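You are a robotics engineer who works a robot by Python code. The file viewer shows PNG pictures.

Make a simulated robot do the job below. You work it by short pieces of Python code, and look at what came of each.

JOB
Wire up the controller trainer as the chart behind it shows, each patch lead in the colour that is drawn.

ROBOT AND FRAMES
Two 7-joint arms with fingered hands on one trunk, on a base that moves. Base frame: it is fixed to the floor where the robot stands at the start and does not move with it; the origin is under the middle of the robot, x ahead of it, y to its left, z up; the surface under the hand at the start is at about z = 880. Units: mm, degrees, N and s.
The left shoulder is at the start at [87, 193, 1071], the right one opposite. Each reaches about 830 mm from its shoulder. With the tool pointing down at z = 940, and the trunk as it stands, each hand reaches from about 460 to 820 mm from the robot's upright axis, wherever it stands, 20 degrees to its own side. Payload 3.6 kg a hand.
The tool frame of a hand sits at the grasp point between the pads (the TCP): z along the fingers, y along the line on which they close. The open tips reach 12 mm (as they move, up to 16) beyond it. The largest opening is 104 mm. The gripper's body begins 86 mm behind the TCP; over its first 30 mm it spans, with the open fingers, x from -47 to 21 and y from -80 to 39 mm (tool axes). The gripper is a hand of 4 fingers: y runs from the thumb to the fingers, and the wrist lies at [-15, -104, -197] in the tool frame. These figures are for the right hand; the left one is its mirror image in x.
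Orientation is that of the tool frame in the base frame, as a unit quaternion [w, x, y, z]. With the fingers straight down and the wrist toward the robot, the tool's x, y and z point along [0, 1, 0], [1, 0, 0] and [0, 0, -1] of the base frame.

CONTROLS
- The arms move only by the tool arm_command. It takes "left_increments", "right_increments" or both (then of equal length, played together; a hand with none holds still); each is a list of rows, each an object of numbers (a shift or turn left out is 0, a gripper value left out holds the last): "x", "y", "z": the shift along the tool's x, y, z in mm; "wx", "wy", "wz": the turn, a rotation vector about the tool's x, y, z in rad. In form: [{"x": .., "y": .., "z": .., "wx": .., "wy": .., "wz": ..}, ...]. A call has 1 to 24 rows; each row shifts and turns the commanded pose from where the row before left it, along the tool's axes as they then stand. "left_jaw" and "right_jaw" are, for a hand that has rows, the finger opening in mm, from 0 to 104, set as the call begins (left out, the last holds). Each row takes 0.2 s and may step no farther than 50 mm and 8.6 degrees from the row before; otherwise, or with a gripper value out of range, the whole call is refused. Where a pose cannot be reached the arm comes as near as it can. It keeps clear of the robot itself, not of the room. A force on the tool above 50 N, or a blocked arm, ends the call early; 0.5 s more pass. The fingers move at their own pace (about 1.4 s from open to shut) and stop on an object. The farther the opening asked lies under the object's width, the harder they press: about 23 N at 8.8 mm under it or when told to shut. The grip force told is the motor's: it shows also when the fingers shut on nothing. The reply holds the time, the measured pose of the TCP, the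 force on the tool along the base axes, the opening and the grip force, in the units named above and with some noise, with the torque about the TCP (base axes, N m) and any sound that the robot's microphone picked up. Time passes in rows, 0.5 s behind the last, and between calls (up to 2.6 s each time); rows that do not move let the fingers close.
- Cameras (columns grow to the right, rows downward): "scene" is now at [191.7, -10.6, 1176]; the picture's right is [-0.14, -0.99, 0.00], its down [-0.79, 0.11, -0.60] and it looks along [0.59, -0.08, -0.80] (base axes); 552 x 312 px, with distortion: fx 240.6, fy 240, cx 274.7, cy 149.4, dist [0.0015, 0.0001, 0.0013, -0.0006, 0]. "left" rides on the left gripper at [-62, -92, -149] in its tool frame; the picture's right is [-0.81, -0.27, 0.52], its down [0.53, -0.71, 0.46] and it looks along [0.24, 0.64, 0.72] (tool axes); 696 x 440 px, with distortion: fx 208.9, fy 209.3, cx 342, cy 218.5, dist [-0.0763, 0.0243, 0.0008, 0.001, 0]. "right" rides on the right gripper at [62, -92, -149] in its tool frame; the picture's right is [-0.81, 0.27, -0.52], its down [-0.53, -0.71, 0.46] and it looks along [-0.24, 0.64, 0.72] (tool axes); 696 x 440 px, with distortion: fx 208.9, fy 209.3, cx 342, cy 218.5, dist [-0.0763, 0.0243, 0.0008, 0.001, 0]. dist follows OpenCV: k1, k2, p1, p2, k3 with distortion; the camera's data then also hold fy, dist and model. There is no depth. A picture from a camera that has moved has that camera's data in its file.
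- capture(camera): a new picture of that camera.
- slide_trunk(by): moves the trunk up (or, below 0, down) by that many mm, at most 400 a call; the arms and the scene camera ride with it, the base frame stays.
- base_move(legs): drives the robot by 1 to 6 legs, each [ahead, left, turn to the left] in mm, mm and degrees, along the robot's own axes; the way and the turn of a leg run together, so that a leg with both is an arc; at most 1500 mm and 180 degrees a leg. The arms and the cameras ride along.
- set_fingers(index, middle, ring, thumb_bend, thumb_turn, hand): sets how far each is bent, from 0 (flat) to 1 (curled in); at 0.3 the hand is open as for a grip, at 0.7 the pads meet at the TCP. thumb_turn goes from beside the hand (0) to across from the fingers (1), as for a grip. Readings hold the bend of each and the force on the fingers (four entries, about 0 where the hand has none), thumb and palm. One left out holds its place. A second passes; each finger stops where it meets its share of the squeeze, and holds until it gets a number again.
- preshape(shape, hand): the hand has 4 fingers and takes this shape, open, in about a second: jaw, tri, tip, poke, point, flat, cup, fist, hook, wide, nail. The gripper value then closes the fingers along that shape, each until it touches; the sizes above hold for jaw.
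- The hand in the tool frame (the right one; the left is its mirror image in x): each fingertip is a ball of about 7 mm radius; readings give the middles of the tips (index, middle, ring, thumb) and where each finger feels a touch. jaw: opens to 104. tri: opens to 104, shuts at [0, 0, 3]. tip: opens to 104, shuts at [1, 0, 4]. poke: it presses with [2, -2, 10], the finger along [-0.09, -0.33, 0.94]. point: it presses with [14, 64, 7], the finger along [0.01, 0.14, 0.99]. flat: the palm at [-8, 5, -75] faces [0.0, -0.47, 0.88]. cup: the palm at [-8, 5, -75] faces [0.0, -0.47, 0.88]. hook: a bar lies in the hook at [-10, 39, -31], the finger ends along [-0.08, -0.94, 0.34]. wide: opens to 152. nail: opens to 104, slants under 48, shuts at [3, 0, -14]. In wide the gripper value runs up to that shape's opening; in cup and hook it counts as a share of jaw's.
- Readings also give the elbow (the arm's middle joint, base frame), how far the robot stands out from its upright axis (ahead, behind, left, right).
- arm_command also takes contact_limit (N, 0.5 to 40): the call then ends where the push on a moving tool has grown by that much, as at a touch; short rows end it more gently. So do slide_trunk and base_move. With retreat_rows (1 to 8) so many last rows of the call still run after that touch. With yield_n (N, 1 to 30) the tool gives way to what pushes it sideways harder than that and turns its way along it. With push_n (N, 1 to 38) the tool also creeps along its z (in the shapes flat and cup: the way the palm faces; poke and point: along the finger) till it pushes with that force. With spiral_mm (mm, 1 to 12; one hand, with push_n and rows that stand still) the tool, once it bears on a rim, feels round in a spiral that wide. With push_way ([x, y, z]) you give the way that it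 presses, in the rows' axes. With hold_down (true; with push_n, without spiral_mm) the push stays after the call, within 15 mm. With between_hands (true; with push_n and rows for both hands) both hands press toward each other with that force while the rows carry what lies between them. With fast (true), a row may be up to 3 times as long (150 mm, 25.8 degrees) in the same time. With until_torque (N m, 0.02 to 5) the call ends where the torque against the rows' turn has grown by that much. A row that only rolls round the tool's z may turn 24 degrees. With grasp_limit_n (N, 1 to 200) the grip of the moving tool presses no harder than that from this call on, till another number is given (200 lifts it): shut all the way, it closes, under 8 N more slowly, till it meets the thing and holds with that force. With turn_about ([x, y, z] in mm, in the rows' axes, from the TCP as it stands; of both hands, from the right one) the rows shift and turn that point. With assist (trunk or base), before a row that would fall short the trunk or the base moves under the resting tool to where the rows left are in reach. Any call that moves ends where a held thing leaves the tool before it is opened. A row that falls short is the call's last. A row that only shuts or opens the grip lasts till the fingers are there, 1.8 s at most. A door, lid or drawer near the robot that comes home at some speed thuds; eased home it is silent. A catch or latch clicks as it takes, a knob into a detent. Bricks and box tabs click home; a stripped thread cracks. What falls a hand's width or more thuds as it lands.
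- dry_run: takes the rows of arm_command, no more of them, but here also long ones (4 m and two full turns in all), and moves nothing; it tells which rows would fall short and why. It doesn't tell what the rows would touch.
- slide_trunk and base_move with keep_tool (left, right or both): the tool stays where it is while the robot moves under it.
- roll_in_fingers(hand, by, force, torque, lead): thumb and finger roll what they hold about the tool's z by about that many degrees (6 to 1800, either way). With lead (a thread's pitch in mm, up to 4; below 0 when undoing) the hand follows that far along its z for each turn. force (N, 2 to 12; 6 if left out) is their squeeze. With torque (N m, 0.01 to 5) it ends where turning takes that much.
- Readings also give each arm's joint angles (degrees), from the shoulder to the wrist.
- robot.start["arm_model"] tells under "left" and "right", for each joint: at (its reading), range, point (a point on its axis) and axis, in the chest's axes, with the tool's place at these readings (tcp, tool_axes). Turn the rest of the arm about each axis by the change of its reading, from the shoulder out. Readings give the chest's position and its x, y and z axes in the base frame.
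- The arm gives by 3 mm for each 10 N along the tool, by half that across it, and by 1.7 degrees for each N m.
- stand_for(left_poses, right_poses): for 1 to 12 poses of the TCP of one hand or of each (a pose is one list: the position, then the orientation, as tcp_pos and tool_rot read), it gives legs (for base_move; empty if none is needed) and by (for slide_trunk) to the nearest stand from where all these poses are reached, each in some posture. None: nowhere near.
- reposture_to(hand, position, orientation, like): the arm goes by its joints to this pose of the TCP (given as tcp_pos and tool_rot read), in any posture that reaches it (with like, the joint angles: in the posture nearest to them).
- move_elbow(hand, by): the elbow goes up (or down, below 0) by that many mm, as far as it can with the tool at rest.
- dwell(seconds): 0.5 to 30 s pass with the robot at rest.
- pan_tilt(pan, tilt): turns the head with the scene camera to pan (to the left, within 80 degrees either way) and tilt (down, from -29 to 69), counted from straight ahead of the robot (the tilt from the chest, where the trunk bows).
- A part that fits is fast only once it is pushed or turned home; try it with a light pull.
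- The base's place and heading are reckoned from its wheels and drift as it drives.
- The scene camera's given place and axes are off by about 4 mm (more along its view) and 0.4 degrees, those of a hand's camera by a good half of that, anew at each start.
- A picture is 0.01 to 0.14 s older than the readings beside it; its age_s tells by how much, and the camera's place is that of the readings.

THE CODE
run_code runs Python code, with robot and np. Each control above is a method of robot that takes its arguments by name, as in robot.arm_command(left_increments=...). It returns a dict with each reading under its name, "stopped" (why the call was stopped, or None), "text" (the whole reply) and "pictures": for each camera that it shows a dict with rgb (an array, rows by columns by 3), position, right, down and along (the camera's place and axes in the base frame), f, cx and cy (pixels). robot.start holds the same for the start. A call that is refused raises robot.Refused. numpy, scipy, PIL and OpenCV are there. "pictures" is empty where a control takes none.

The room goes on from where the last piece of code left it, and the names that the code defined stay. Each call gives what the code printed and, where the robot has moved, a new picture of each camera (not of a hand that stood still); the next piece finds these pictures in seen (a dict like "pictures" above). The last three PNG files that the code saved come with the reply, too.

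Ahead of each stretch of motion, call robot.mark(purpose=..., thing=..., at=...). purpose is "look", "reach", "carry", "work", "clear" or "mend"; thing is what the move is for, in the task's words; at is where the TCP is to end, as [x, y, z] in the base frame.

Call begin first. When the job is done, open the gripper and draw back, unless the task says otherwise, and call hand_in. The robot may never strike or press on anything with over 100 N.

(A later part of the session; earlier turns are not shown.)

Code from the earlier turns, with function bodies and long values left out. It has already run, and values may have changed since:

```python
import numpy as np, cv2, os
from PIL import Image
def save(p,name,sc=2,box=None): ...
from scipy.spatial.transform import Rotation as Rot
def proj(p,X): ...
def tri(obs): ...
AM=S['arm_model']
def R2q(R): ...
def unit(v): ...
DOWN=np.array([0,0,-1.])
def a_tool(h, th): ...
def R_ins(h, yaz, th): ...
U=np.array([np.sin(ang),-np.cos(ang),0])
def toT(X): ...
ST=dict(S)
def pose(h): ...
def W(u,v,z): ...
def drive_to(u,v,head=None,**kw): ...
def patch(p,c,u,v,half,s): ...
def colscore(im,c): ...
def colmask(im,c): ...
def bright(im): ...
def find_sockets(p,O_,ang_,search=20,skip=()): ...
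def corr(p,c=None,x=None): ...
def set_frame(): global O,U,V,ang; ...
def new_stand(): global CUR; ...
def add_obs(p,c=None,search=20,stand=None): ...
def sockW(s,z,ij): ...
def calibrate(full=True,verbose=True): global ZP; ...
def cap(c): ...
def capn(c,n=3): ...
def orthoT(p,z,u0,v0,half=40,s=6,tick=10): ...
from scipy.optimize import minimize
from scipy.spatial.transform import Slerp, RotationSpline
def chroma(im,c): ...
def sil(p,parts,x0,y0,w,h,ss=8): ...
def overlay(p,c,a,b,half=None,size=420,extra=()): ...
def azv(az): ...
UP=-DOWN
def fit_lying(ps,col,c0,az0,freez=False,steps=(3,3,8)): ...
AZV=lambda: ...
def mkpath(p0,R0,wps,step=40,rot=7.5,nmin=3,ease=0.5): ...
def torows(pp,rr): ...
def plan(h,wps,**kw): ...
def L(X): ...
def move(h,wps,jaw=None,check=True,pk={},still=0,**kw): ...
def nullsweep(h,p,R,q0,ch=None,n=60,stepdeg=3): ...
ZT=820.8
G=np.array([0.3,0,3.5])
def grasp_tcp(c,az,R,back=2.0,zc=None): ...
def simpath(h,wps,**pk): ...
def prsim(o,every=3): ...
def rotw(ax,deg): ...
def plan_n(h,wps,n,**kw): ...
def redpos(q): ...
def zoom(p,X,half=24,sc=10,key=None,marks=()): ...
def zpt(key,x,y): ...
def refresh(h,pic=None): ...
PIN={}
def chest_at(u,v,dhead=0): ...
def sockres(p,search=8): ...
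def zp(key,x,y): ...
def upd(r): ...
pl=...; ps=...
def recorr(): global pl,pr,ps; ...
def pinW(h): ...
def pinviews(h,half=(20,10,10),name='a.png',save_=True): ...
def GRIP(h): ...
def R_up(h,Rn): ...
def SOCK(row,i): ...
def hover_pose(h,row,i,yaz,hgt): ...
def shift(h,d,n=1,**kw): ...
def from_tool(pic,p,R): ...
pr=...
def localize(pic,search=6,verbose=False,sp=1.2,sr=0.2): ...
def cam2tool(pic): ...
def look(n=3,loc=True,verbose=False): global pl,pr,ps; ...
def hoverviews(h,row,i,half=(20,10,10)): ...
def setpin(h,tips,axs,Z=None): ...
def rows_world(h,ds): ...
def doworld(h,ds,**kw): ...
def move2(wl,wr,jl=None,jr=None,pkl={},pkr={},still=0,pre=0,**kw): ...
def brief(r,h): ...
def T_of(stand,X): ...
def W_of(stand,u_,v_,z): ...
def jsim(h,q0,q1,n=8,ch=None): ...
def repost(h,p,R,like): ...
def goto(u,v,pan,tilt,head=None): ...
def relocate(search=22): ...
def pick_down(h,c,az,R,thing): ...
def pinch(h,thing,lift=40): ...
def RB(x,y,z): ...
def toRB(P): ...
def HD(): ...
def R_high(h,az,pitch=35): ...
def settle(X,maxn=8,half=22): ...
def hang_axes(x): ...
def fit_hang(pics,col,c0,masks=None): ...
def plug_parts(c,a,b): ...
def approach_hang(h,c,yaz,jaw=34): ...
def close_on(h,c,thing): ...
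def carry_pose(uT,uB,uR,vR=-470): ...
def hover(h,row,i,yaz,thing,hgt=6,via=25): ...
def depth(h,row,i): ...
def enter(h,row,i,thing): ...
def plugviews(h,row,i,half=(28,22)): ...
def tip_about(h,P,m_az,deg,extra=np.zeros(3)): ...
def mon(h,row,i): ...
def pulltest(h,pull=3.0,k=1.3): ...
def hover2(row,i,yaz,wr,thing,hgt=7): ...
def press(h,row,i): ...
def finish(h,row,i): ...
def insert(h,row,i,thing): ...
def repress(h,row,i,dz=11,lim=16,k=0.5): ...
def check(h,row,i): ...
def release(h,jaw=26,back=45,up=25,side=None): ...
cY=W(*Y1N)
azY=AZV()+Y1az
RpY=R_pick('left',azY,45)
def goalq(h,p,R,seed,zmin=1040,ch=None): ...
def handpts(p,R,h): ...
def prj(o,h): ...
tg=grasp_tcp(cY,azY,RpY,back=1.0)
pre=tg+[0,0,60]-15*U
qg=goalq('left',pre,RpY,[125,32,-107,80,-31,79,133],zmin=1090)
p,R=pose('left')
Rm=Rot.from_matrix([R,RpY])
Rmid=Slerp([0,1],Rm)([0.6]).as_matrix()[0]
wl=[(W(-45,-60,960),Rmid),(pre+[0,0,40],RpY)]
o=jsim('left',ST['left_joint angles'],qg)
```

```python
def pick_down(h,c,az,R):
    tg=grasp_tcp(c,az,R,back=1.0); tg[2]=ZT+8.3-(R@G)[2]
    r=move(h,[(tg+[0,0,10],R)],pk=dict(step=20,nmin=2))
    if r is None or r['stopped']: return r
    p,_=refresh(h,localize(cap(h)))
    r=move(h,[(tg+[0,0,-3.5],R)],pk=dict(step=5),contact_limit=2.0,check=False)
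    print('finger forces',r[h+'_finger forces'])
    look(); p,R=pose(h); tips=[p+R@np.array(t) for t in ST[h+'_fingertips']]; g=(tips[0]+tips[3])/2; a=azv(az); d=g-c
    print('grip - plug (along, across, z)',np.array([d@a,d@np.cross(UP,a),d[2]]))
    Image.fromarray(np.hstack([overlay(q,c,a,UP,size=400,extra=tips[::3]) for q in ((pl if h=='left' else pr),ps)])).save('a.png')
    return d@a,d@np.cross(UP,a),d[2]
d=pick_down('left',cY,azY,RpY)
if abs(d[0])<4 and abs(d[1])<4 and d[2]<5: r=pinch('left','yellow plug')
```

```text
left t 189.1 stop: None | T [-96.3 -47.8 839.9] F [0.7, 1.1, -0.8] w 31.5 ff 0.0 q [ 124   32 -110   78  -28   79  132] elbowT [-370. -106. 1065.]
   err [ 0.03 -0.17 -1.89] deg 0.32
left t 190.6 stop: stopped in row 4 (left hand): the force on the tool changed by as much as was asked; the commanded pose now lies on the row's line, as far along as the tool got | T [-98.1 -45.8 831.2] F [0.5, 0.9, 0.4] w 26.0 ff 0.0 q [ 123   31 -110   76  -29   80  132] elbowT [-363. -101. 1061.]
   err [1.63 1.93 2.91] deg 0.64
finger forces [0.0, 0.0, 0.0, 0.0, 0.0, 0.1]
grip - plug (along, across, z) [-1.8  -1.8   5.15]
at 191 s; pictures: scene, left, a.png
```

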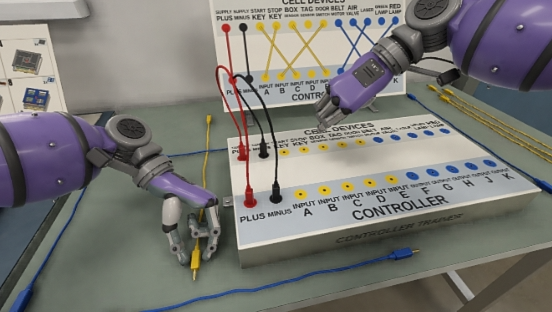

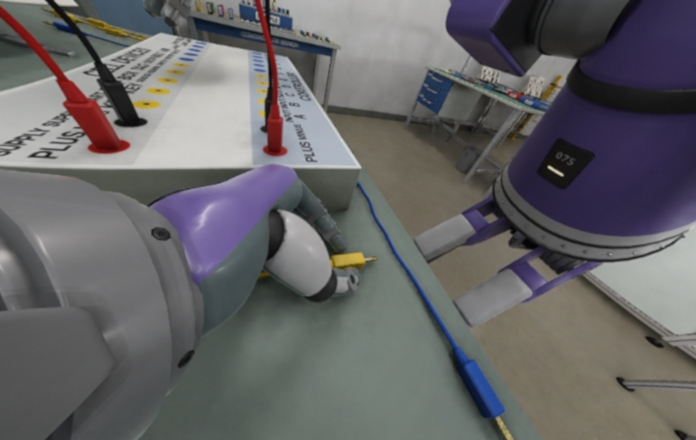

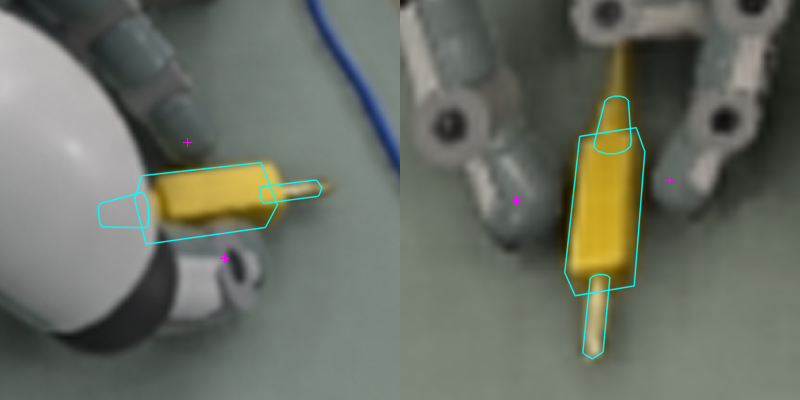

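```python
def pinch(h,thing,d=(0,0,0)):
    robot.mark(purpose="work", thing=thing+": pinch", at=L(pose(h)[0]))
    r=upd(robot.arm_command(**{h+'_increments':rows_world(h,[d])+[{'x':0.}]*4,h+'_jaw':0.})); brief(r,h); print(r[h+'_fingertips'],r[h+'_finger forces'])
    return r
r=pinch('left','yellow plug',d=[0,0,-0.7])
refresh('left'); p,R=pose('left')
w1=[(p+[0,0,90]-15*U,R)]; o=simpath('left',w1); q1=o[-1][0]
for P_,Rh in [(RB(430,60,1385),R_high('left',-75,35)),(RB(450,80,1385),R_high('left',-90,35))]:
    qh=goalq('left',P_,Rh,[150,30,-65,100,60,-70,120],zmin=1200); prj(jsim('left',q1,qh),'left'); print()
```

```text
left t 192.3 stop: None | T [-98.5 -46.1 831.4] F [-0.9, 0.6, -0.3] w 9.8 ff 9.3 q [ 123   31 -110   76  -29   80  132] elbowT [-363. -101. 1061.]
[[-2.3, 11.1, 3.6], [8.0, -2.7, -54.5], [25.0, -6.6, -62.2], [-1.3, -10.5, 2.3]] [9.3, 0.1, 0.1, 0.0, 10.1, 0.0]
[ 132.   35. -108.   81.  -25.   85.  138.] tcp [-113.  -47.  921.] kn [-61.  -6. 942.] cam [-201.   19. 1071.] elb [-385. -115. 1105.] wr [-209.  108. 1050.]
[ 135.   37. -101.   85.  -11.   66.  137.] tcp [ -30.  -12. 1017.] kn [  -2.   36. 1057.] cam [-179.    9. 1126.] elb [-394. -123. 1120.] wr [-204.   96. 1108.]
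[138.  39. -94.  89.   3.  47. 135.] tcp [  12.   20. 1137.] kn [  13.   72. 1183.] cam [-163.   -3. 1193.] elb [-403. -132. 1134.] wr [-203.   75. 1165.]
[140.  41. -87.  93.  17.  27. 133.] tcp [  16.   45. 1255.] kn [  -8.   97. 1294.] cam [-158.  -18. 1265.] elb [-412. -142. 1148.] wr [-205.   47. 1221.]
[143.  44. -80.  97.  31.   8. 131.] tcp [  -7.   60. 1348.] kn [ -47.  109. 1374.] cam [-164.  -38. 1334.] elb [-422. -154. 1160.] wr [-211.   11. 1272.]
[146.  46. -73. 101.  45. -11. 129.] tcp [ -37.   61. 1406.] kn [ -87.  107. 1416.] cam [-177.  -61. 1393.] elb [-431. -167. 1171.] wr [-220.  -33. 1318.]
[148.  48. -65. 105.  59. -31. 127.] tcp [ -63.   45. 1427.] kn [-117.   87. 1426.] cam [-190.  -90. 1437.] elb [-440. -181. 1181.] wr [-232.  -83. 1356.]
[151.  50. -58. 109.  73. -50. 125.] tcp [ -80.   10. 1418.] kn [-137.   49. 1411.] cam [-200. -125. 1464.] elb [-450. -195. 1189.] wr [-245. -137. 1385.]
[154.  52. -51. 113.  87. -69. 123.] tcp [ -96.  -43. 1385.] kn [-154.   -7. 1378.] cam [-204. -167. 1472.] elb [-459. -211. 1195.] wr [-260. -195. 1404.]

[ 132.   35. -108.   81.  -25.   85.  138.] tcp [-113.  -47.  921.] kn [-61.  -6. 942.] cam [-201.   19. 1071.] elb [-385. -115. 1105.] wr [-209.  108. 1050.]
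[ 135.   38. -102.   83.   -8.   68.  133.] tcp [ -39.   -8. 1019.] kn [ -12.   40. 1061.] cam [-192.   14. 1123.] elb [-396. -125. 1120.] wr [-216.  101. 1103.]
[138.  41. -96.  86.   9.  50. 128.] tcp [  -8.   35. 1140.] kn [ -10.   85. 1187.] cam [-186.    9. 1184.] elb [-408. -136. 1133.] wr [-225.   87. 1156.]
[141.  43. -91.  88.  26.  33. 122.] tcp [ -17.   73. 1254.] kn [ -45.  122. 1294.] cam [-189.    2. 1252.] elb [-420. -148. 1146.] wr [-236.   67. 1207.]
[144.  46. -85.  91.  43.  15. 117.] tcp [ -51.  101. 1341.] kn [ -96.  146. 1367.] cam [-200.   -7. 1318.] elb [-432. -161. 1157.] wr [-249.   40. 1256.]
[146.  49. -79.  93.  61.  -3. 111.] tcp [ -87.  111. 1392.] kn [-140.  153. 1403.] cam [-218.  -20. 1377.] elb [-443. -176. 1167.] wr [-264.    6. 1302.]
[149.  51. -73.  96.  78. -20. 106.] tcp [-110.   97. 1410.] kn [-165.  138. 1410.] cam [-235.  -40. 1422.] elb [-454. -192. 1175.] wr [-280.  -33. 1342.]
[152.  54. -67.  98.  95. -38. 100.] tcp [-117.   53. 1405.] kn [-170.   97. 1399.] cam [-247.  -70. 1454.] elb [-464. -209. 1181.] wr [-296.  -78. 1377.]
[155.  57. -61. 101. 112. -55.  95.] tcp [-116.  -23. 1385.] kn [-163.   27. 1378.] cam [-252. -115. 1472.] elb [-474. -226. 1185.] wr [-313. -127. 1404.]
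at 192 s; pictures: scene, left
```

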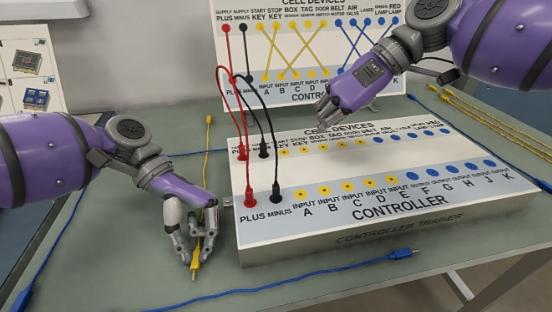

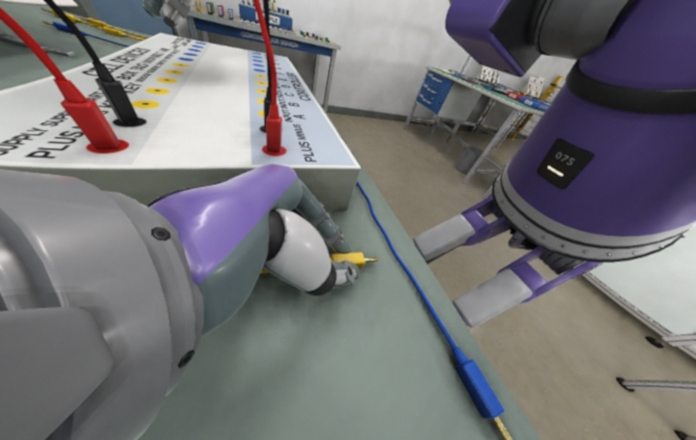

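```python
robot.mark(purpose="carry", thing="yellow patch lead", at=L(RB(430,60,1385)))
w1=[(p+[0,0,60]-12*U,R),(W(-135,-30,1170),R_high('left',-150,15))]; o=simpath('left',w1); prsim(o); q1=o[-1][0]
P_,Rh=RB(430,60,1385),R_high('left',-75,35)
qh=goalq('left',P_,Rh,[150,30,-65,100,60,-70,120],zmin=1200); prj(jsim('left',q1,qh),'left')
r=move('left',w1)
```

```text
[ 123.   31. -110.   76.  -29.   79.  132.] e 0.0 0.0 elbow [-365. -103. 1060.] wrist [-194.  108.  960.]
[ 133.   38. -108.   82.  -23.   84.  142.] e 0.0 0.0 elbow [-398. -124. 1108.] wrist [-228.  105. 1058.]
[ 145.   46. -105.   84.  -13.   84.  160.] e 0.0 0.0 elbow [-430. -158. 1151.] wrist [-282.   90. 1164.]
[ 164.   44. -121.   79.    3.   83.  169.] e 0.0 0.0 elbow [-428. -191. 1218.] wrist [-314.   73. 1256.]
[ 164.   44. -121.   79.    3.   83.  169.] tcp [-135.  -30. 1170.] kn [-115.   35. 1179.] cam [-264.    9. 1298.] elb [-428. -191. 1218.] wr [-314.   73. 1256.]
[ 163.   45. -112.   83.   13.   64.  163.] tcp [ -78.  -13. 1247.] kn [ -73.   52. 1269.] cam [-245.   -9. 1328.] elb [-430. -192. 1216.] wr [-290.   53. 1278.]
[ 162.   46. -103.   88.   24.   45.  158.] tcp [ -50.   -1. 1331.] kn [ -63.   63. 1355.] cam [-231.  -29. 1361.] elb [-433. -193. 1213.] wr [-270.   29. 1301.]
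[160.  47. -95.  92.  34.  26. 152.] tcp [ -46.   10. 1404.] kn [ -75.   71. 1421.] cam [-222.  -49. 1395.] elb [-437. -195. 1211.] wr [-256.   -0. 1325.]
[159.  48. -86.  96.  45.   7. 146.] tcp [ -56.   19. 1452.] kn [ -96.   76. 1459.] cam [-217.  -70. 1427.] elb [-440. -197. 1208.] wr [-247.  -34. 1348.]
[158.  49. -77. 100.  56. -12. 140.] tcp [ -69.   23. 1472.] kn [-116.   74. 1468.] cam [-215.  -90. 1453.] elb [-445. -200. 1205.] wr [-244.  -71. 1368.]
[156.  50. -69. 104.  66. -31. 135.] tcp [ -78.   16. 1464.] kn [-130.   60. 1453.] cam [-213. -112. 1471.] elb [-449. -203. 1202.] wr [-245. -110. 1385.]
[155.  51. -60. 108.  77. -50. 129.] tcp [ -85.   -6. 1433.] kn [-141.   33. 1421.] cam [-209. -137. 1478.] elb [-454. -207. 1199.] wr [-251. -152. 1397.]
[154.  52. -51. 113.  87. -69. 123.] tcp [ -96.  -43. 1385.] kn [-154.   -7. 1378.] cam [-204. -167. 1472.] elb [-459. -211. 1195.] wr [-260. -195. 1404.]
left t 194.6 stop: None | T [-135.2  -27.6 1170.4] F [0.4, 0.7, -0.2] w 9.0 ff 8.9 q [ 159   46 -112   79   -3   84  173] elbowT [-434. -186. 1202.]
   err [2.35 0.67 0.4 ] deg 0.26
at 195 s; pictures: scene, left
```

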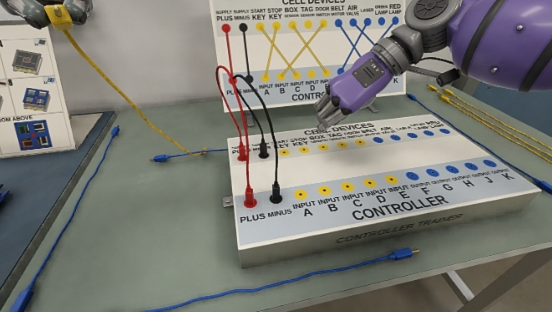

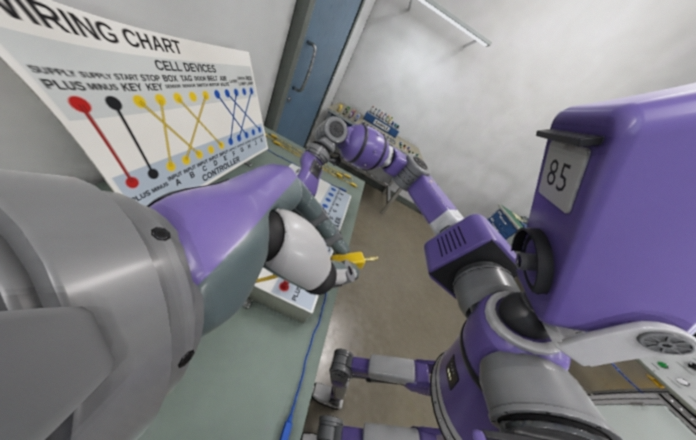

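```python
r=repost('left',P_,Rh,qh)
r=upd(robot.dwell(seconds=2.0)); look()
```

```text
Traceback (most recent call last):
  File "code97", line 2, in <module>
    r=repost('left',P_,Rh,qh)
  File "code57", line 4, in repost
    r=upd(robot.reposture_to(hand=h,position=L(p),orientation=R2q(R),like=[float(t) for t in like])); brief(r,h); return r
          ~~~~~~~~~~~~~~~~~~^^^^^^^^^^^^^^^^^^^^^^^^^^^^^^^^^^^^^^^^^^^^^^^^^^^^^^^^^^^^^^^^^^^^^^^
Refused: it found no way there; nothing moved
at 196 s; pictures: scene
```

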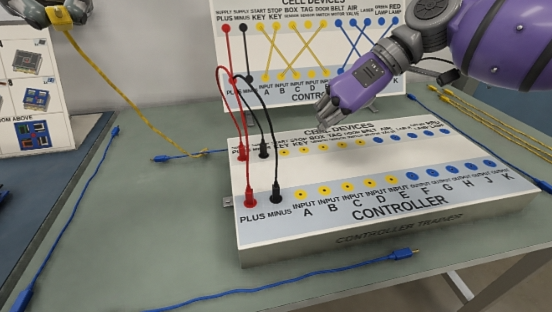

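```python
def jway(h,q1,n=6,q0=None):
    return [(p,R) for q,p,R,pts in jsim(h,ST[h+'_joint angles'] if q0 is None else q0,q1,n=n)[1:]]
refresh('left')
for P_,Rh in [(RB(430,60,1385),R_high('left',-75,35)),(RB(470,80,1390),R_high('left',-60,35))]:
    qh=goalq('left',P_,Rh,[150,30,-65,100,60,-70,120],zmin=1200); print(np.round(qh))
    wl=jway('left',qh); rows=plan('left',wl); print(len(rows),robot.dry_run(left_increments=rows[:24])['text'])
    wl=[(P_,Rh)]; rows=plan('left',wl); print(len(rows),robot.dry_run(left_increments=rows[:24])['text']); prsim(simpath('left',wl))
```

```text
[154.  52. -51. 113.  87. -69. 123.]
18 every row is in reach
left fingertips at the last pose, as now bent (base frame): [[427.0, -11.0, 1384.0], [388.0, 40.0, 1386.0], [382.0, 48.0, 1370.0], [407.0, -20.0, 1384.0]]
11 left hand would fall short: row 2, 3, 4, 5, 6, 7, 8, 9, 10, 11 (row 2: joint 1, 7 at its end (1 is at the shoulder); short by 12.0 mm and 4.0 degrees; another posture of the arm reaches the last pose; with assist the robot looks for a place from which the rows are in reach)
left fingertips at the last pose, as now bent (base frame): [[427.0, -11.0, 1384.0], [388.0, 41.0, 1386.0], [382.0, 49.0, 1370.0], [407.0, -19.0, 1384.0]]
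[ 167.   48. -123.   83.    7.   75.  169.] e 19.9 4.5 elbow [-442. -207. 1219.] wrist [-331.   58. 1255.]
[ 167.   59. -118.  101.   14.   45.  169.] e 54.3 15.0 elbow [-482. -241. 1190.] wrist [-329.    2. 1230.]
[167.  64. -83. 110. 123. -44.  84.] e 0.0 0.0 elbow [-495. -268. 1189.] wrist [-308. -133. 1363.]
[167.  56. -69. 113.  93. -59. 123.] e 0.0 0.0 elbow [-473. -249. 1216.] wrist [-260. -195. 1404.]
[152.  46. -49. 112.  72. -83. 130.]
19 every row is in reach
left fingertips at the last pose, as now bent (base frame): [[462.0, 19.0, 1388.0], [411.0, 59.0, 1391.0], [403.0, 65.0, 1375.0], [445.0, 6.0, 1389.0]]
13 left hand would fall short: row 2, 3, 4, 5, 6, 7, 8, 9, 10, 11, 12, 13 (row 2: joint 1, 7 at its end (1 is at the shoulder); short by 8.0 mm and 3.0 degrees; another posture of the arm reaches the last pose; with assist the robot looks for a place from which the rows are in reach)
left fingertips at the last pose, as now bent (base frame): [[462.0, 19.0, 1389.0], [411.0, 59.0, 1391.0], [403.0, 65.0, 1375.0], [445.0, 5.0, 1389.0]]
[ 167.   45. -124.   80.    5.   81.  169.] e 2.6 0.6 elbow [-432. -200. 1225.] wrist [-324.   65. 1261.]
[ 167.   54. -122.   90.   10.   60.  169.] e 41.4 10.5 elbow [-465. -225. 1203.] wrist [-346.   36. 1240.]
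[ 167.   65. -115.  111.   17.   22.  169.] e 61.4 18.2 elbow [-498. -261. 1173.] wrist [-319.  -38. 1220.]
[167.  62. -79. 112. 100. -49. 107.] e 0.0 0.0 elbow [-491. -264. 1195.] wrist [-291. -151. 1372.]
[167.  52. -68. 112.  79. -71. 134.] e 0.0 0.0 elbow [-457. -235. 1229.] wrist [-235. -192. 1409.]
at 196 s; pictures: scene
```

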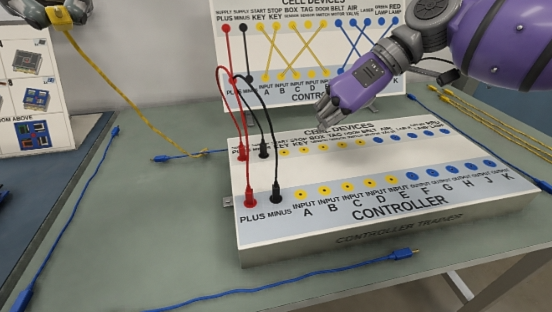

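```python
P_,Rh=RB(430,60,1385),R_high('left',-75,35)
qh=goalq('left',P_,Rh,[150,30,-65,100,60,-70,120],zmin=1200)
r=move('left',jway('left',qh))
r=upd(robot.dwell(seconds=1.5)); look()
```

```text
left t 199.6 stop: None | T [ -91.7  -43.1 1384.7] F [0.1, -0.2, 0.3] w 7.2 ff 17.6 q [164  55 -65 113  91 -62 124] elbowT [-467. -235. 1213.]
   err [ 1.15 -4.43 -0.32] deg 0.28
at 202 s; pictures: scene, left
```

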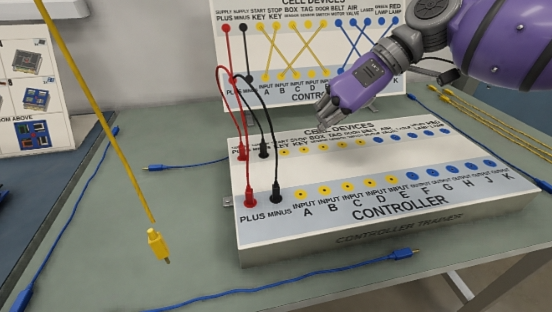

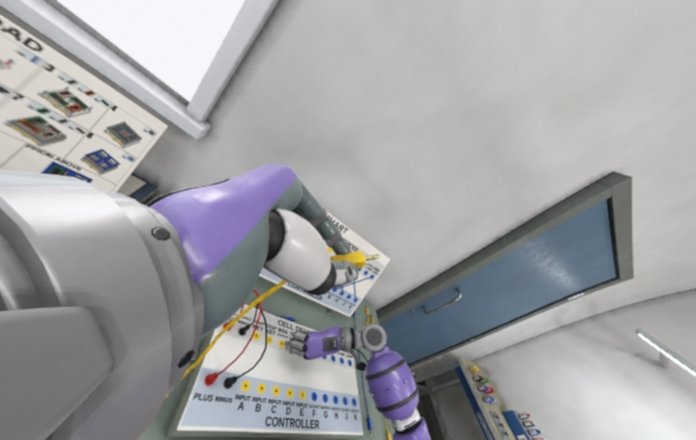

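```python
refresh('right'); p,R=pose('right')
rdy=RB(490,-190,1040); Rr_=R_ins('right',HD()+115,30)
qr=goalq('right',rdy,Rr_,[130,50,-95,110,130,-60,-100],zmin=1110)
prj(jsim('right',ST['right_joint angles'],qr,n=10),'right')
ch=chest_at(115,-470)
for nm,pt,yaz in [('T2',W(88,120,905),125),('hand-over',W(180,70,957),115),('hand-over',W(180,70,957),90),('hand-over',W(180,70,957),140)]:
    print(nm)
    for q,pts in nullsweep('right',pt,R_ins('right',AZV()+yaz,30),qr,ch)[::6]: print('  ',np.round(q),'elbow',toT(pts[3]).round(),'wrist',toT(pts[5]).round())
```

```text
[ -43.  124.   80.   83.  138.  -71. -111.] tcp [169. 100. 950.] kn [130.  67. 996.] cam [ 312.   35. 1048.] elb [ 401. -193. 1114.] wr [ 302.   79. 1129.]
[ -25.  118.   65.   85.  138.  -71. -108.] tcp [241.  91. 985.] kn [ 193.   62. 1025.] cam [ 362.    4. 1095.] elb [ 421. -234. 1151.] wr [ 349.   45. 1176.]
[  -7.  112.   49.   87.  137.  -72. -105.] tcp [ 305.   68. 1011.] kn [ 252.   46. 1049.] cam [ 408.  -38. 1123.] elb [ 438. -280. 1166.] wr [ 397.    4. 1204.]
[  10.  107.   33.   89.  136.  -72. -103.] tcp [ 352.   41. 1021.] kn [ 297.   26. 1060.] cam [ 442.  -79. 1130.] elb [ 452. -322. 1161.] wr [ 439.  -37. 1211.]
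[  28.  101.   18.   91.  135.  -73. -100.] tcp [ 374.   18. 1017.] kn [ 321.    7. 1060.] cam [ 462. -110. 1119.] elb [ 462. -352. 1140.] wr [ 468.  -69. 1200.]
[ 46.  95.   2.  93. 134. -73. -97.] tcp [ 371.    7. 1006.] kn [ 322.   -3. 1054.] cam [ 464. -124. 1099.] elb [ 468. -364. 1110.] wr [ 480.  -83. 1179.]
[ 64.  90. -14.  96. 133. -74. -94.] tcp [344.   7. 996.] kn [ 300.   -4. 1048.] cam [ 449. -120. 1080.] elb [ 469. -357. 1081.] wr [ 470.  -79. 1159.]
[ 81.  84. -30.  98. 133. -74. -92.] tcp [299.  15. 996.] kn [ 259.    0. 1050.] cam [ 419. -104. 1073.] elb [ 466. -334. 1061.] wr [ 442.  -60. 1151.]
[ 99.  78. -45. 100. 132. -74. -89.] tcp [ 246.   22. 1006.] kn [ 208.    2. 1060.] cam [ 379.  -83. 1082.] elb [ 459. -301. 1058.] wr [ 397.  -38. 1160.]
[117.  72. -61. 102. 131. -75. -86.] tcp [ 194.   22. 1022.] kn [ 156.   -2. 1074.] cam [ 334.  -67. 1105.] elb [ 448. -267. 1074.] wr [ 342.  -21. 1184.]
[135.  67. -77. 104. 130. -75. -83.] tcp [ 154.   16. 1040.] kn [ 113.  -14. 1086.] cam [ 291.  -62. 1138.] elb [ 433. -241. 1109.] wr [ 285.  -18. 1218.]
T2
   [  87.   -8.   -6.   79.   51. -113.  -96.] elbow [ 263. -119.  910.] wrist [ 223.  110. 1083.]
   [ 91.   6. -25.  79.  71. -99. -88.] elbow [ 332. -107.  926.] wrist [ 223.  110. 1083.]
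   [100.  19. -47.  79.  90. -83. -85.] elbow [389. -98. 969.] wrist [ 223.  110. 1083.]
   [113.  26. -70.  79. 108. -68. -88.] elbow [ 421.  -93. 1027.] wrist [ 223.  110. 1083.]
   [127.  28. -93.  79. 127. -56. -95.] elbow [ 430.  -93. 1087.] wrist [ 223.  110. 1083.]
   [ 139.   25. -113.   79.  149.  -47. -107.] elbow [ 418.  -96. 1141.] wrist [ 223.  110. 1083.]
hand-over
   [ 164.   39. -134.  102.  160.  -38. -106.] elbow [ 492. -173. 1221.] wrist [ 311.   36. 1135.]
   [ 151.   46. -115.  102.  139.  -44.  -90.] elbow [ 515. -166. 1170.] wrist [ 311.   36. 1135.]
   [134.  49. -92. 102. 122. -54. -79.] elbow [ 525. -157. 1113.] wrist [ 311.   36. 1135.]
   [116.  47. -68. 102. 109. -66. -73.] elbow [ 518. -149. 1053.] wrist [ 311.   36. 1135.]
   [100.  39. -44. 102.  97. -81. -69.] elbow [ 488. -139.  988.] wrist [ 311.   36. 1135.]
   [ 89.  24. -23. 102.  83. -99. -69.] elbow [ 428. -130.  930.] wrist [ 311.   36. 1135.]
hand-over
   [ 167.   41. -133.  115.  115.  -22.  -43.] elbow [ 497. -186. 1232.] wrist [ 284.  -16. 1135.]
   [ 152.   48. -113.  115.   99.  -35.  -34.] elbow [ 524. -174. 1171.] wrist [ 284.  -16. 1135.]
   [132.  51. -88. 115.  90. -49. -33.] elbow [ 532. -163. 1106.] wrist [ 284.  -16. 1135.]
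   [112.  47. -63. 115.  82. -64. -34.] elbow [ 520. -153. 1039.] wrist [ 284.  -16. 1135.]
   [ 95.  37. -40. 115.  74. -81. -38.] elbow [ 483. -144.  968.] wrist [ 284.  -16. 1135.]
   [ 84.  21. -21. 115.  62. -99. -45.] elbow [ 411. -138.  906.] wrist [ 284.  -16. 1135.]
hand-over
   [ 153.   36. -125.   85.  163.  -64. -128.] elbow [ 472. -140. 1190.] wrist [ 313.   95. 1135.]
   [ 139.   41. -102.   85.  144.  -70. -115.] elbow [ 491. -133. 1134.] wrist [ 313.   95. 1135.]
   [ 123.   40.  -77.   85.  129.  -79. -105.] elbow [ 490. -126. 1076.] wrist [ 313.   95. 1135.]
   [108.  35. -53.  85. 113. -91. -98.] elbow [ 469. -118. 1017.] wrist [ 313.   95. 1135.]
   [  97.   24.  -30.   85.   98. -107.  -93.] elbow [ 421. -111.  963.] wrist [ 313.   95. 1135.]
at 205 s; pictures: none, as the robot has not moved
```

```python
robot.mark(purpose="reach", thing="yellow lead's second plug", at=L(W(180,70,957)))
try: r=repost('right',rdy,Rr_,qr)
except robot.Refused as e: print(e)
robot.mark(purpose="carry", thing="yellow patch lead", at=L(W(225,85,1385)))
r=drive_to(115,-475); new_stand()
refresh('left'); p,R=pose('left')
wl=[(RB(430,-70,1385),R),(RB(565,-110,1385),R_high('left',-65,35))]
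r=move('left',wl,pk=dict(step=25))
r=upd(robot.dwell(seconds=3.0))
```

```text
right t 211.0 stop: None | T [ 153.8   16.3 1039.6] F [-0.5, -0.2, 0.3] w 27.6 ff 0.0 q [129  66 -69 104 128 -78 -82] elbowT [ 430. -235. 1099.]
leg [  -1.1 -152.2    0. ] stopped None now [ 110.81 -471.36] 11.1 t 213.2
left t 217.0 stop: None | T [ 220.8   98.2 1385.8] F [-0.6, 0.8, 0.1] w 9.0 ff 9.3 q [151  15 -60  85  54 -71 132] elbowT [-136. -119. 1227.]
   err [ 4.49 -0.83  0.8 ] deg 0.15
at 220 s; pictures: scene, right, left
```

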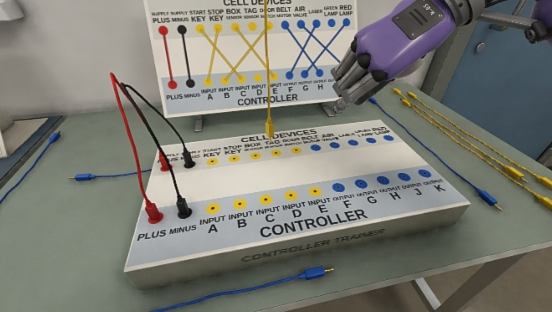

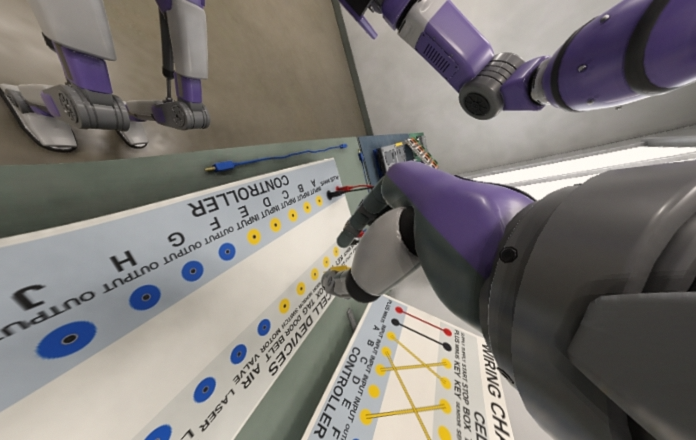

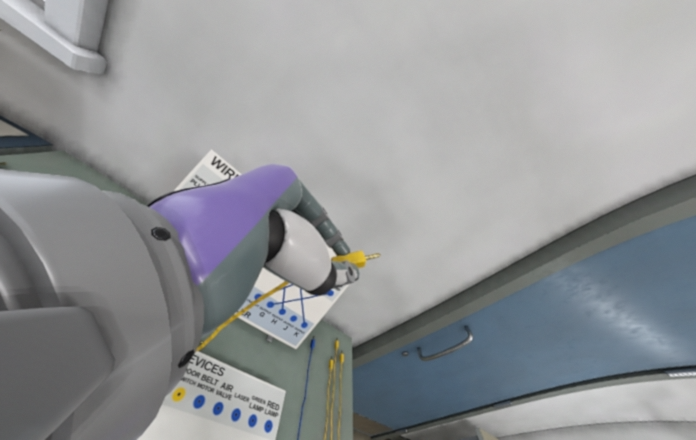

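```python
def hang_guess(h='left'):
    p,R=pose(h); return p+[0,0,-428]-48*unit(np.r_[(R@a_tool(h,45))[:2],0])
relocate(); ex=hang_guess(); settle(ex,half=30); look()
Image.fromarray(np.hstack([zoom(ps,ex,half=40,sc=5,key=0,marks=[ex]),zoom(pr,ex,half=40,sc=5,key=1,marks=[ex])])).save('a.png')
```

```text
sockets seen [20, 17, 6] O [474.55 -91.84 880.88] ang 10.89 robot T [ 115.67 -471.49] heading rel 0.2 L [ 224.45   97.53 1386.42] R [ 304.03   15.38 1040.81]
settled after 1 7.4463425
at 223 s; pictures: scene, a.png
```

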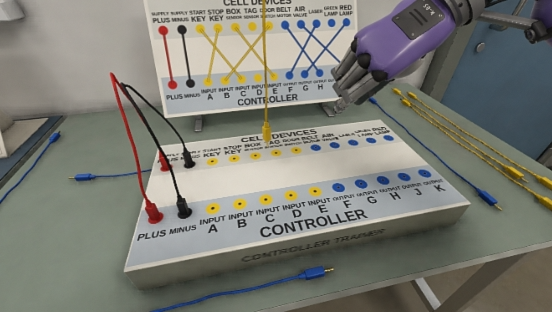

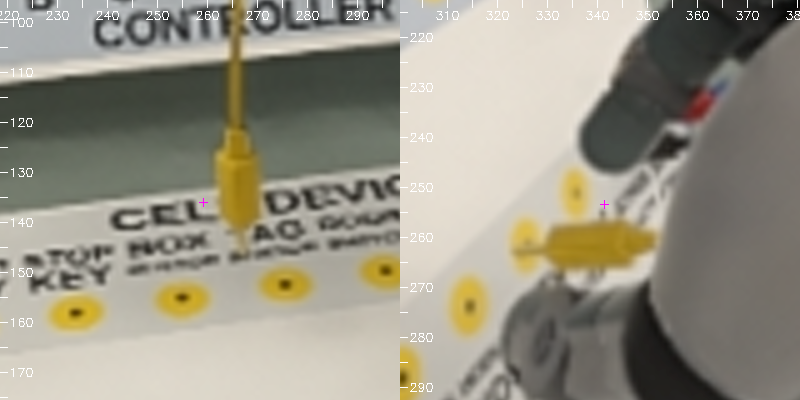

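```python
def fit_hang(pics,col,c0):
    data=[]
    for p in pics:
        P=np.vstack(plug_parts(c0,DOWN,azv(0))[:2]); uv=proj(p,P); mg=int(5*p['f']/np.linalg.norm(c0-p['position']))+1
        x0,y0=np.floor(uv.min(0)).astype(int)-mg; x1,y1=np.ceil(uv.max(0)).astype(int)+mg
        data.append((p,x0,y0,x1-x0,y1-y0,chroma(p['rgb'][y0:y1,x0:x1],col)))
    def cost(x):
        a,b=hang_axes(x); parts=plug_parts(c0+x[:3],a,b); e=0.02*(x[3]**2+x[4]**2)
        for p,x0,y0,w,h,m in data:
            wt=1-sil(p,parts[3:],x0,y0,w,h)*0.9
            e+=(wt*(sil(p,parts[:3],x0,y0,w,h)-m)**2).sum()
        return e
    best=[]
    for az in (0,45,90,135):
        x=np.array([0,0,0,0,0,az+HD()])
        for k in range(2):
            f=minimize(cost,x,method='Nelder-Mead',options=dict(initial_simplex=np.vstack([x,x+np.diag([2,2,2,4,4,12])/(1+k)]),xatol=0.1,fatol=0.02,maxfev=300)); x=f.x
        best.append((f.fun,x))
    best.sort(key=lambda t:t[0]); x=best[0][1]; a,b=hang_axes(x)
    print('hang fit RB',toRB(c0+x[:3]),'tilt',x[3:5],[(round(float(f),1),round((t[5]-HD())%180)) for f,t in best])
    return c0+x[:3],a,b
X,res=tri([zpt(0,238,187),zpt(1,590,245)]); print(toRB(X),res)
c2,a2,b2=fit_hang([ps,pr],'y',X)
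Image.fromarray(np.hstack([overlay(q,c2,a2,b2,size=400) for q in (ps,pr)]+[zoom(ps,c2,half=12,sc=17)[:400,:400]])).save('a.png')
```

```text
[555.21 -81.12 958.  ] [array([0. , 0.1]), array([0.1, 0. ])]
hang fit RB [555.34 -81.21 957.17] tilt [ 2.45 -0.19] [(40.5, 164), (42.8, 65), (44.4, 139), (50.9, 92)]
at 223 s; pictures: a.png
```

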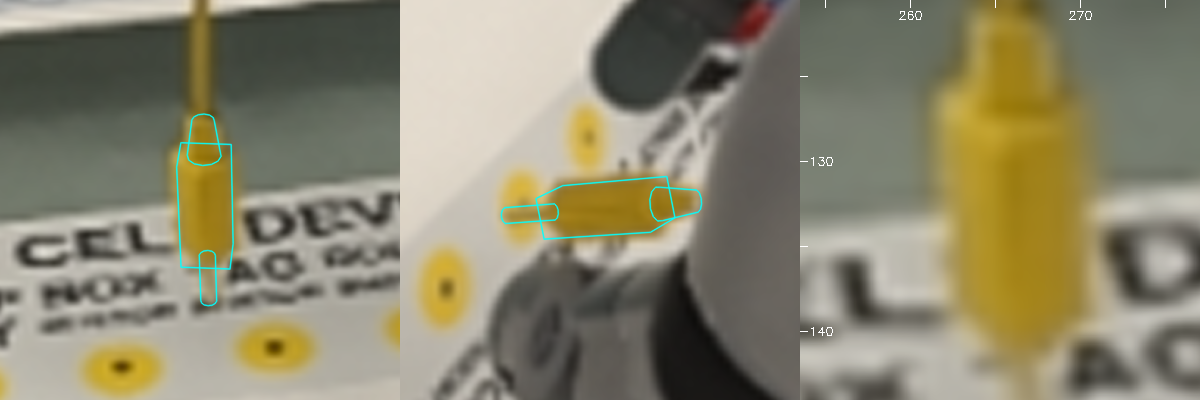

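```python
TH={'left':45,'right':30}
def approach_hang(h,c,yaz,jaw=32):
    R=R_ins(h,yaz,30); e=unit(np.r_[R[:2,2],0]); tg=c+[0,0,1.5]-R@np.array([0,-1,3.5])
    r=move(h,[(tg-45*e+[0,0,10],R),(tg,R)],jaw=jaw,pk=dict(step=25))
    upd(robot.dwell(seconds=1.0)); settle(c); look(); p,R=pose(h); tips=[p+R@np.array(t) for t in ST[h+'_fingertips']]
    mk=[c+[0,0,-31],c+[0,0,-15],tips[0],tips[3]]
    Image.fromarray(np.hstack([zoom(pr if h=='right' else pl,c+[0,0,-10],half=25,sc=8,key=0,marks=mk),zoom(ps,c+[0,0,-10],half=20,sc=10,key=1,marks=mk)])).save('a.png')
    return r
robot.mark(purpose="reach", thing="yellow lead's second plug", at=L(c2))
r=approach_hang('right',c2,HD()+115)
```

```text
right t 225.0 stop: None | T [196.2  82.7 960.3] F [0.0, -0.6, -0.1] w 31.7 ff 0.0 q [121  48 -75  97 115 -64 -79] elbowT [ 518. -157. 1072.]
   err [ 0.82 -1.4  -1.4 ] deg 0.40
settled after 1 6.8318634
at 228 s; pictures: scene, right, a.png
```

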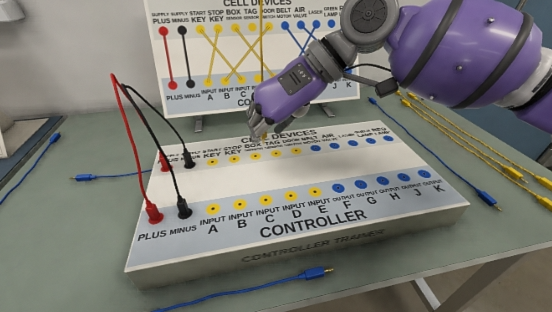

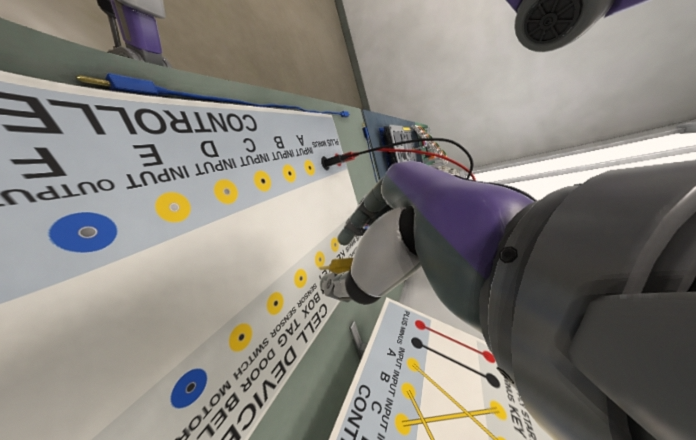

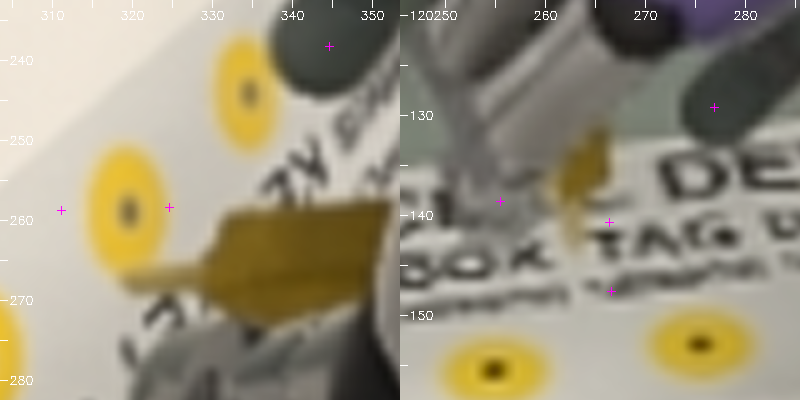

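```python
tip,res=tri([zpt(0,122,283),zpt(1,573,250)]); print(toRB(tip),res,toRB(c2))
base,res=tri([zpt(0,225,272),zpt(1,575,198)]); print(toRB(base),res)
p,R=pose('right'); print('tool tip',R.T@(tip-p),'base',R.T@(base-p),'centre',R.T@(tip+[0,0,31]-p),ST['right_fingertips'],ST['right_bend'],ST['right_finger forces'])
e=unit(np.r_[R[:2,2],0]); y=R[:,1]; d=tip+[0,0,31]-c2; print('displaced e,y,z',d@e,d@y,d[2])
save(ps,'a.png',8,(235,60,315,150))
```

```text
[568.56 -76.45 926.97] [array([-0.,  0.]), array([ 0., -0.])] [555.34 -81.21 957.17]
[566.57 -76.5  941.87] [array([-1.2, -0.4]), array([-0.2, -0.6])]
tool tip [ 2.65 -0.98 36.37] base [-3.21 -0.18 22.55] centre [-12.83  -0.96   9.52] [[-0.3, 23.0, 4.0], [-8.8, -2.5, -47.2], [-24.3, -7.0, -55.5], [-0.8, -24.1, 3.2]] [0.57, 0.93, 0.95, 0.58, 1.0] [0.0, 0.1, 0.0, 0.0, 0.1, 0.0]
displaced e,y,z 13.988267758401939 -1.2417428634415828 0.7965156965304914
at 228 s; pictures: a.png
```

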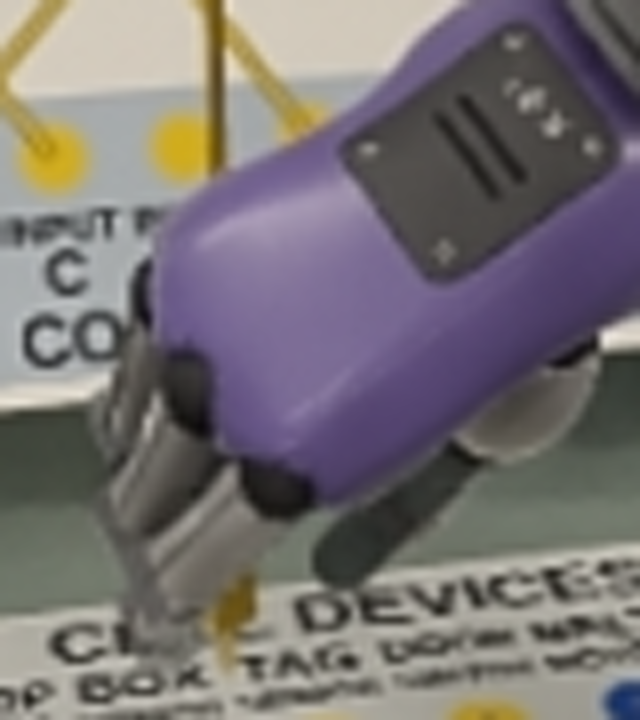

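```python
TH={'left':45,'right':46}
def hangviews(h,c):
    p,R=pose(h); tips=[p+R@np.array(t) for t in ST[h+'_fingertips']]; mk=[c+[0,0,-31],c+[0,0,-15],tips[0],tips[3]]
    Image.fromarray(np.hstack([zoom(pr if h=='right' else pl,c+[0,0,-10],half=25,sc=8,key=0,marks=mk),zoom(ps,c+[0,0,-10],half=20,sc=10,key=1,marks=mk)])).save('a.png')
def approach_hang(h,c,yaz,jaw=32,via=True):
    R=R_ins(h,yaz,46); e=unit(np.r_[R[:2,2],0]); tg=c+[0,0,1.5]+1.0*e-R@np.array([0,-1,3.5])
    r=move(h,([(tg-45*e+[0,0,10],R)] if via else [])+[(tg,R)],jaw=jaw,pk=dict(step=25))
    upd(robot.dwell(seconds=1.0)); settle(c); look(); hangviews(h,c)
    return r
r=approach_hang('right',c2,HD()+115,via=False)
```

```text
right t 231.9 stop: None | T [196.7  81.1 961.1] F [-0.1, 0.7, 0.2] w 31.7 ff 0.0 q [115  56 -72 109 110 -49 -85] elbowT [ 549. -185. 1052.]
   err [-0.77 -2.34 -0.  ] deg 0.32
settled after 2 6.2159424
at 234 s; pictures: scene, right, a.png
```

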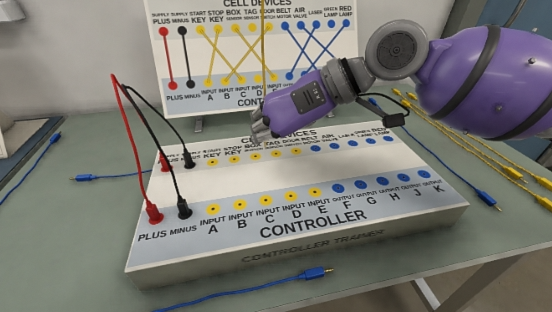

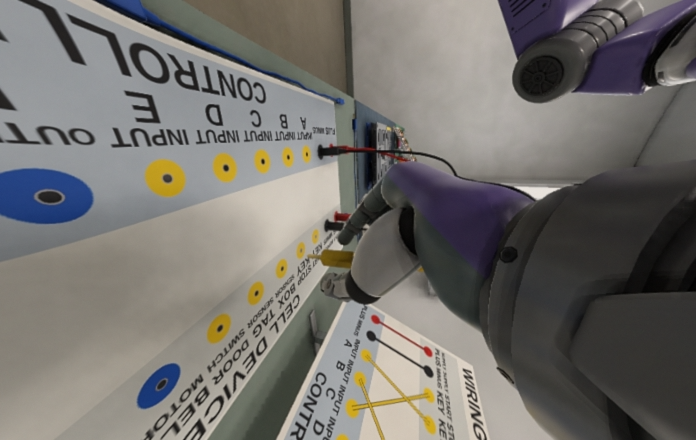

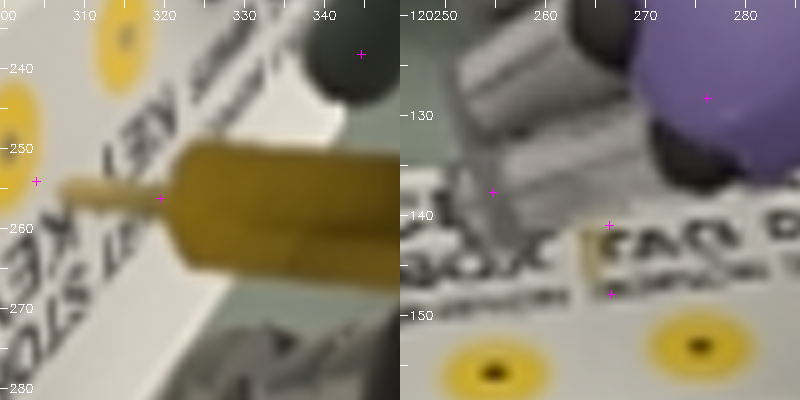

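```python
def hang_close(h,t0,t1,thing):
    tip,res=tri([zpt(0,*t0),zpt(1,*t1)]); p,R=pose(h); c=tip+[0,0,31]; e=unit(np.r_[R[:2,2],0]); d=c-(p+R@np.array([0,-1,3.5]))
    print(res,'plug - grip (e,y,z)',np.array([d@e,d@R[:,1],d[2]]))
    if np.linalg.norm(d)>8: print('TOO FAR'); return
    r=close_on(h,c,thing); look()
    PIN[h]=(GRIP(h)+32.5*a_tool(h,46),a_tool(h,46)); pinviews(h)
def close_on(h,c,thing):
    p,R=pose(h); d=c+[0,0,1.5]-(p+R@np.array([0,-1,3.5]))
    robot.mark(purpose="work", thing=thing+": pinch", at=L(p+d))
    r=upd(robot.arm_command(**{h+'_increments':rows_world(h,[d])+[{'x':0.}]*5,h+'_jaw':0.})); brief(r,h); print(r[h+'_fingertips'])
    return r
hang_close('right',(58,190),(592,288),"yellow lead's second plug")
```

```text
[array([-0.4, -0.3]), array([-0. , -0.2])] plug - grip (e,y,z) [ 3.57  1.68 -2.04]
right t 236.0 stop: None | T [191.3  84.1 961.6] F [0.0, -0.5, -0.1] w 5.6 ff 22.0 q [115  55 -72 108 110 -49 -85] elbowT [ 548. -185. 1055.]
[[1.2, 6.8, 3.4], [-9.3, -3.0, -52.0], [-24.4, -6.6, -58.3], [0.6, -12.9, 3.1]]
at 237 s; pictures: scene, right, a.png
```

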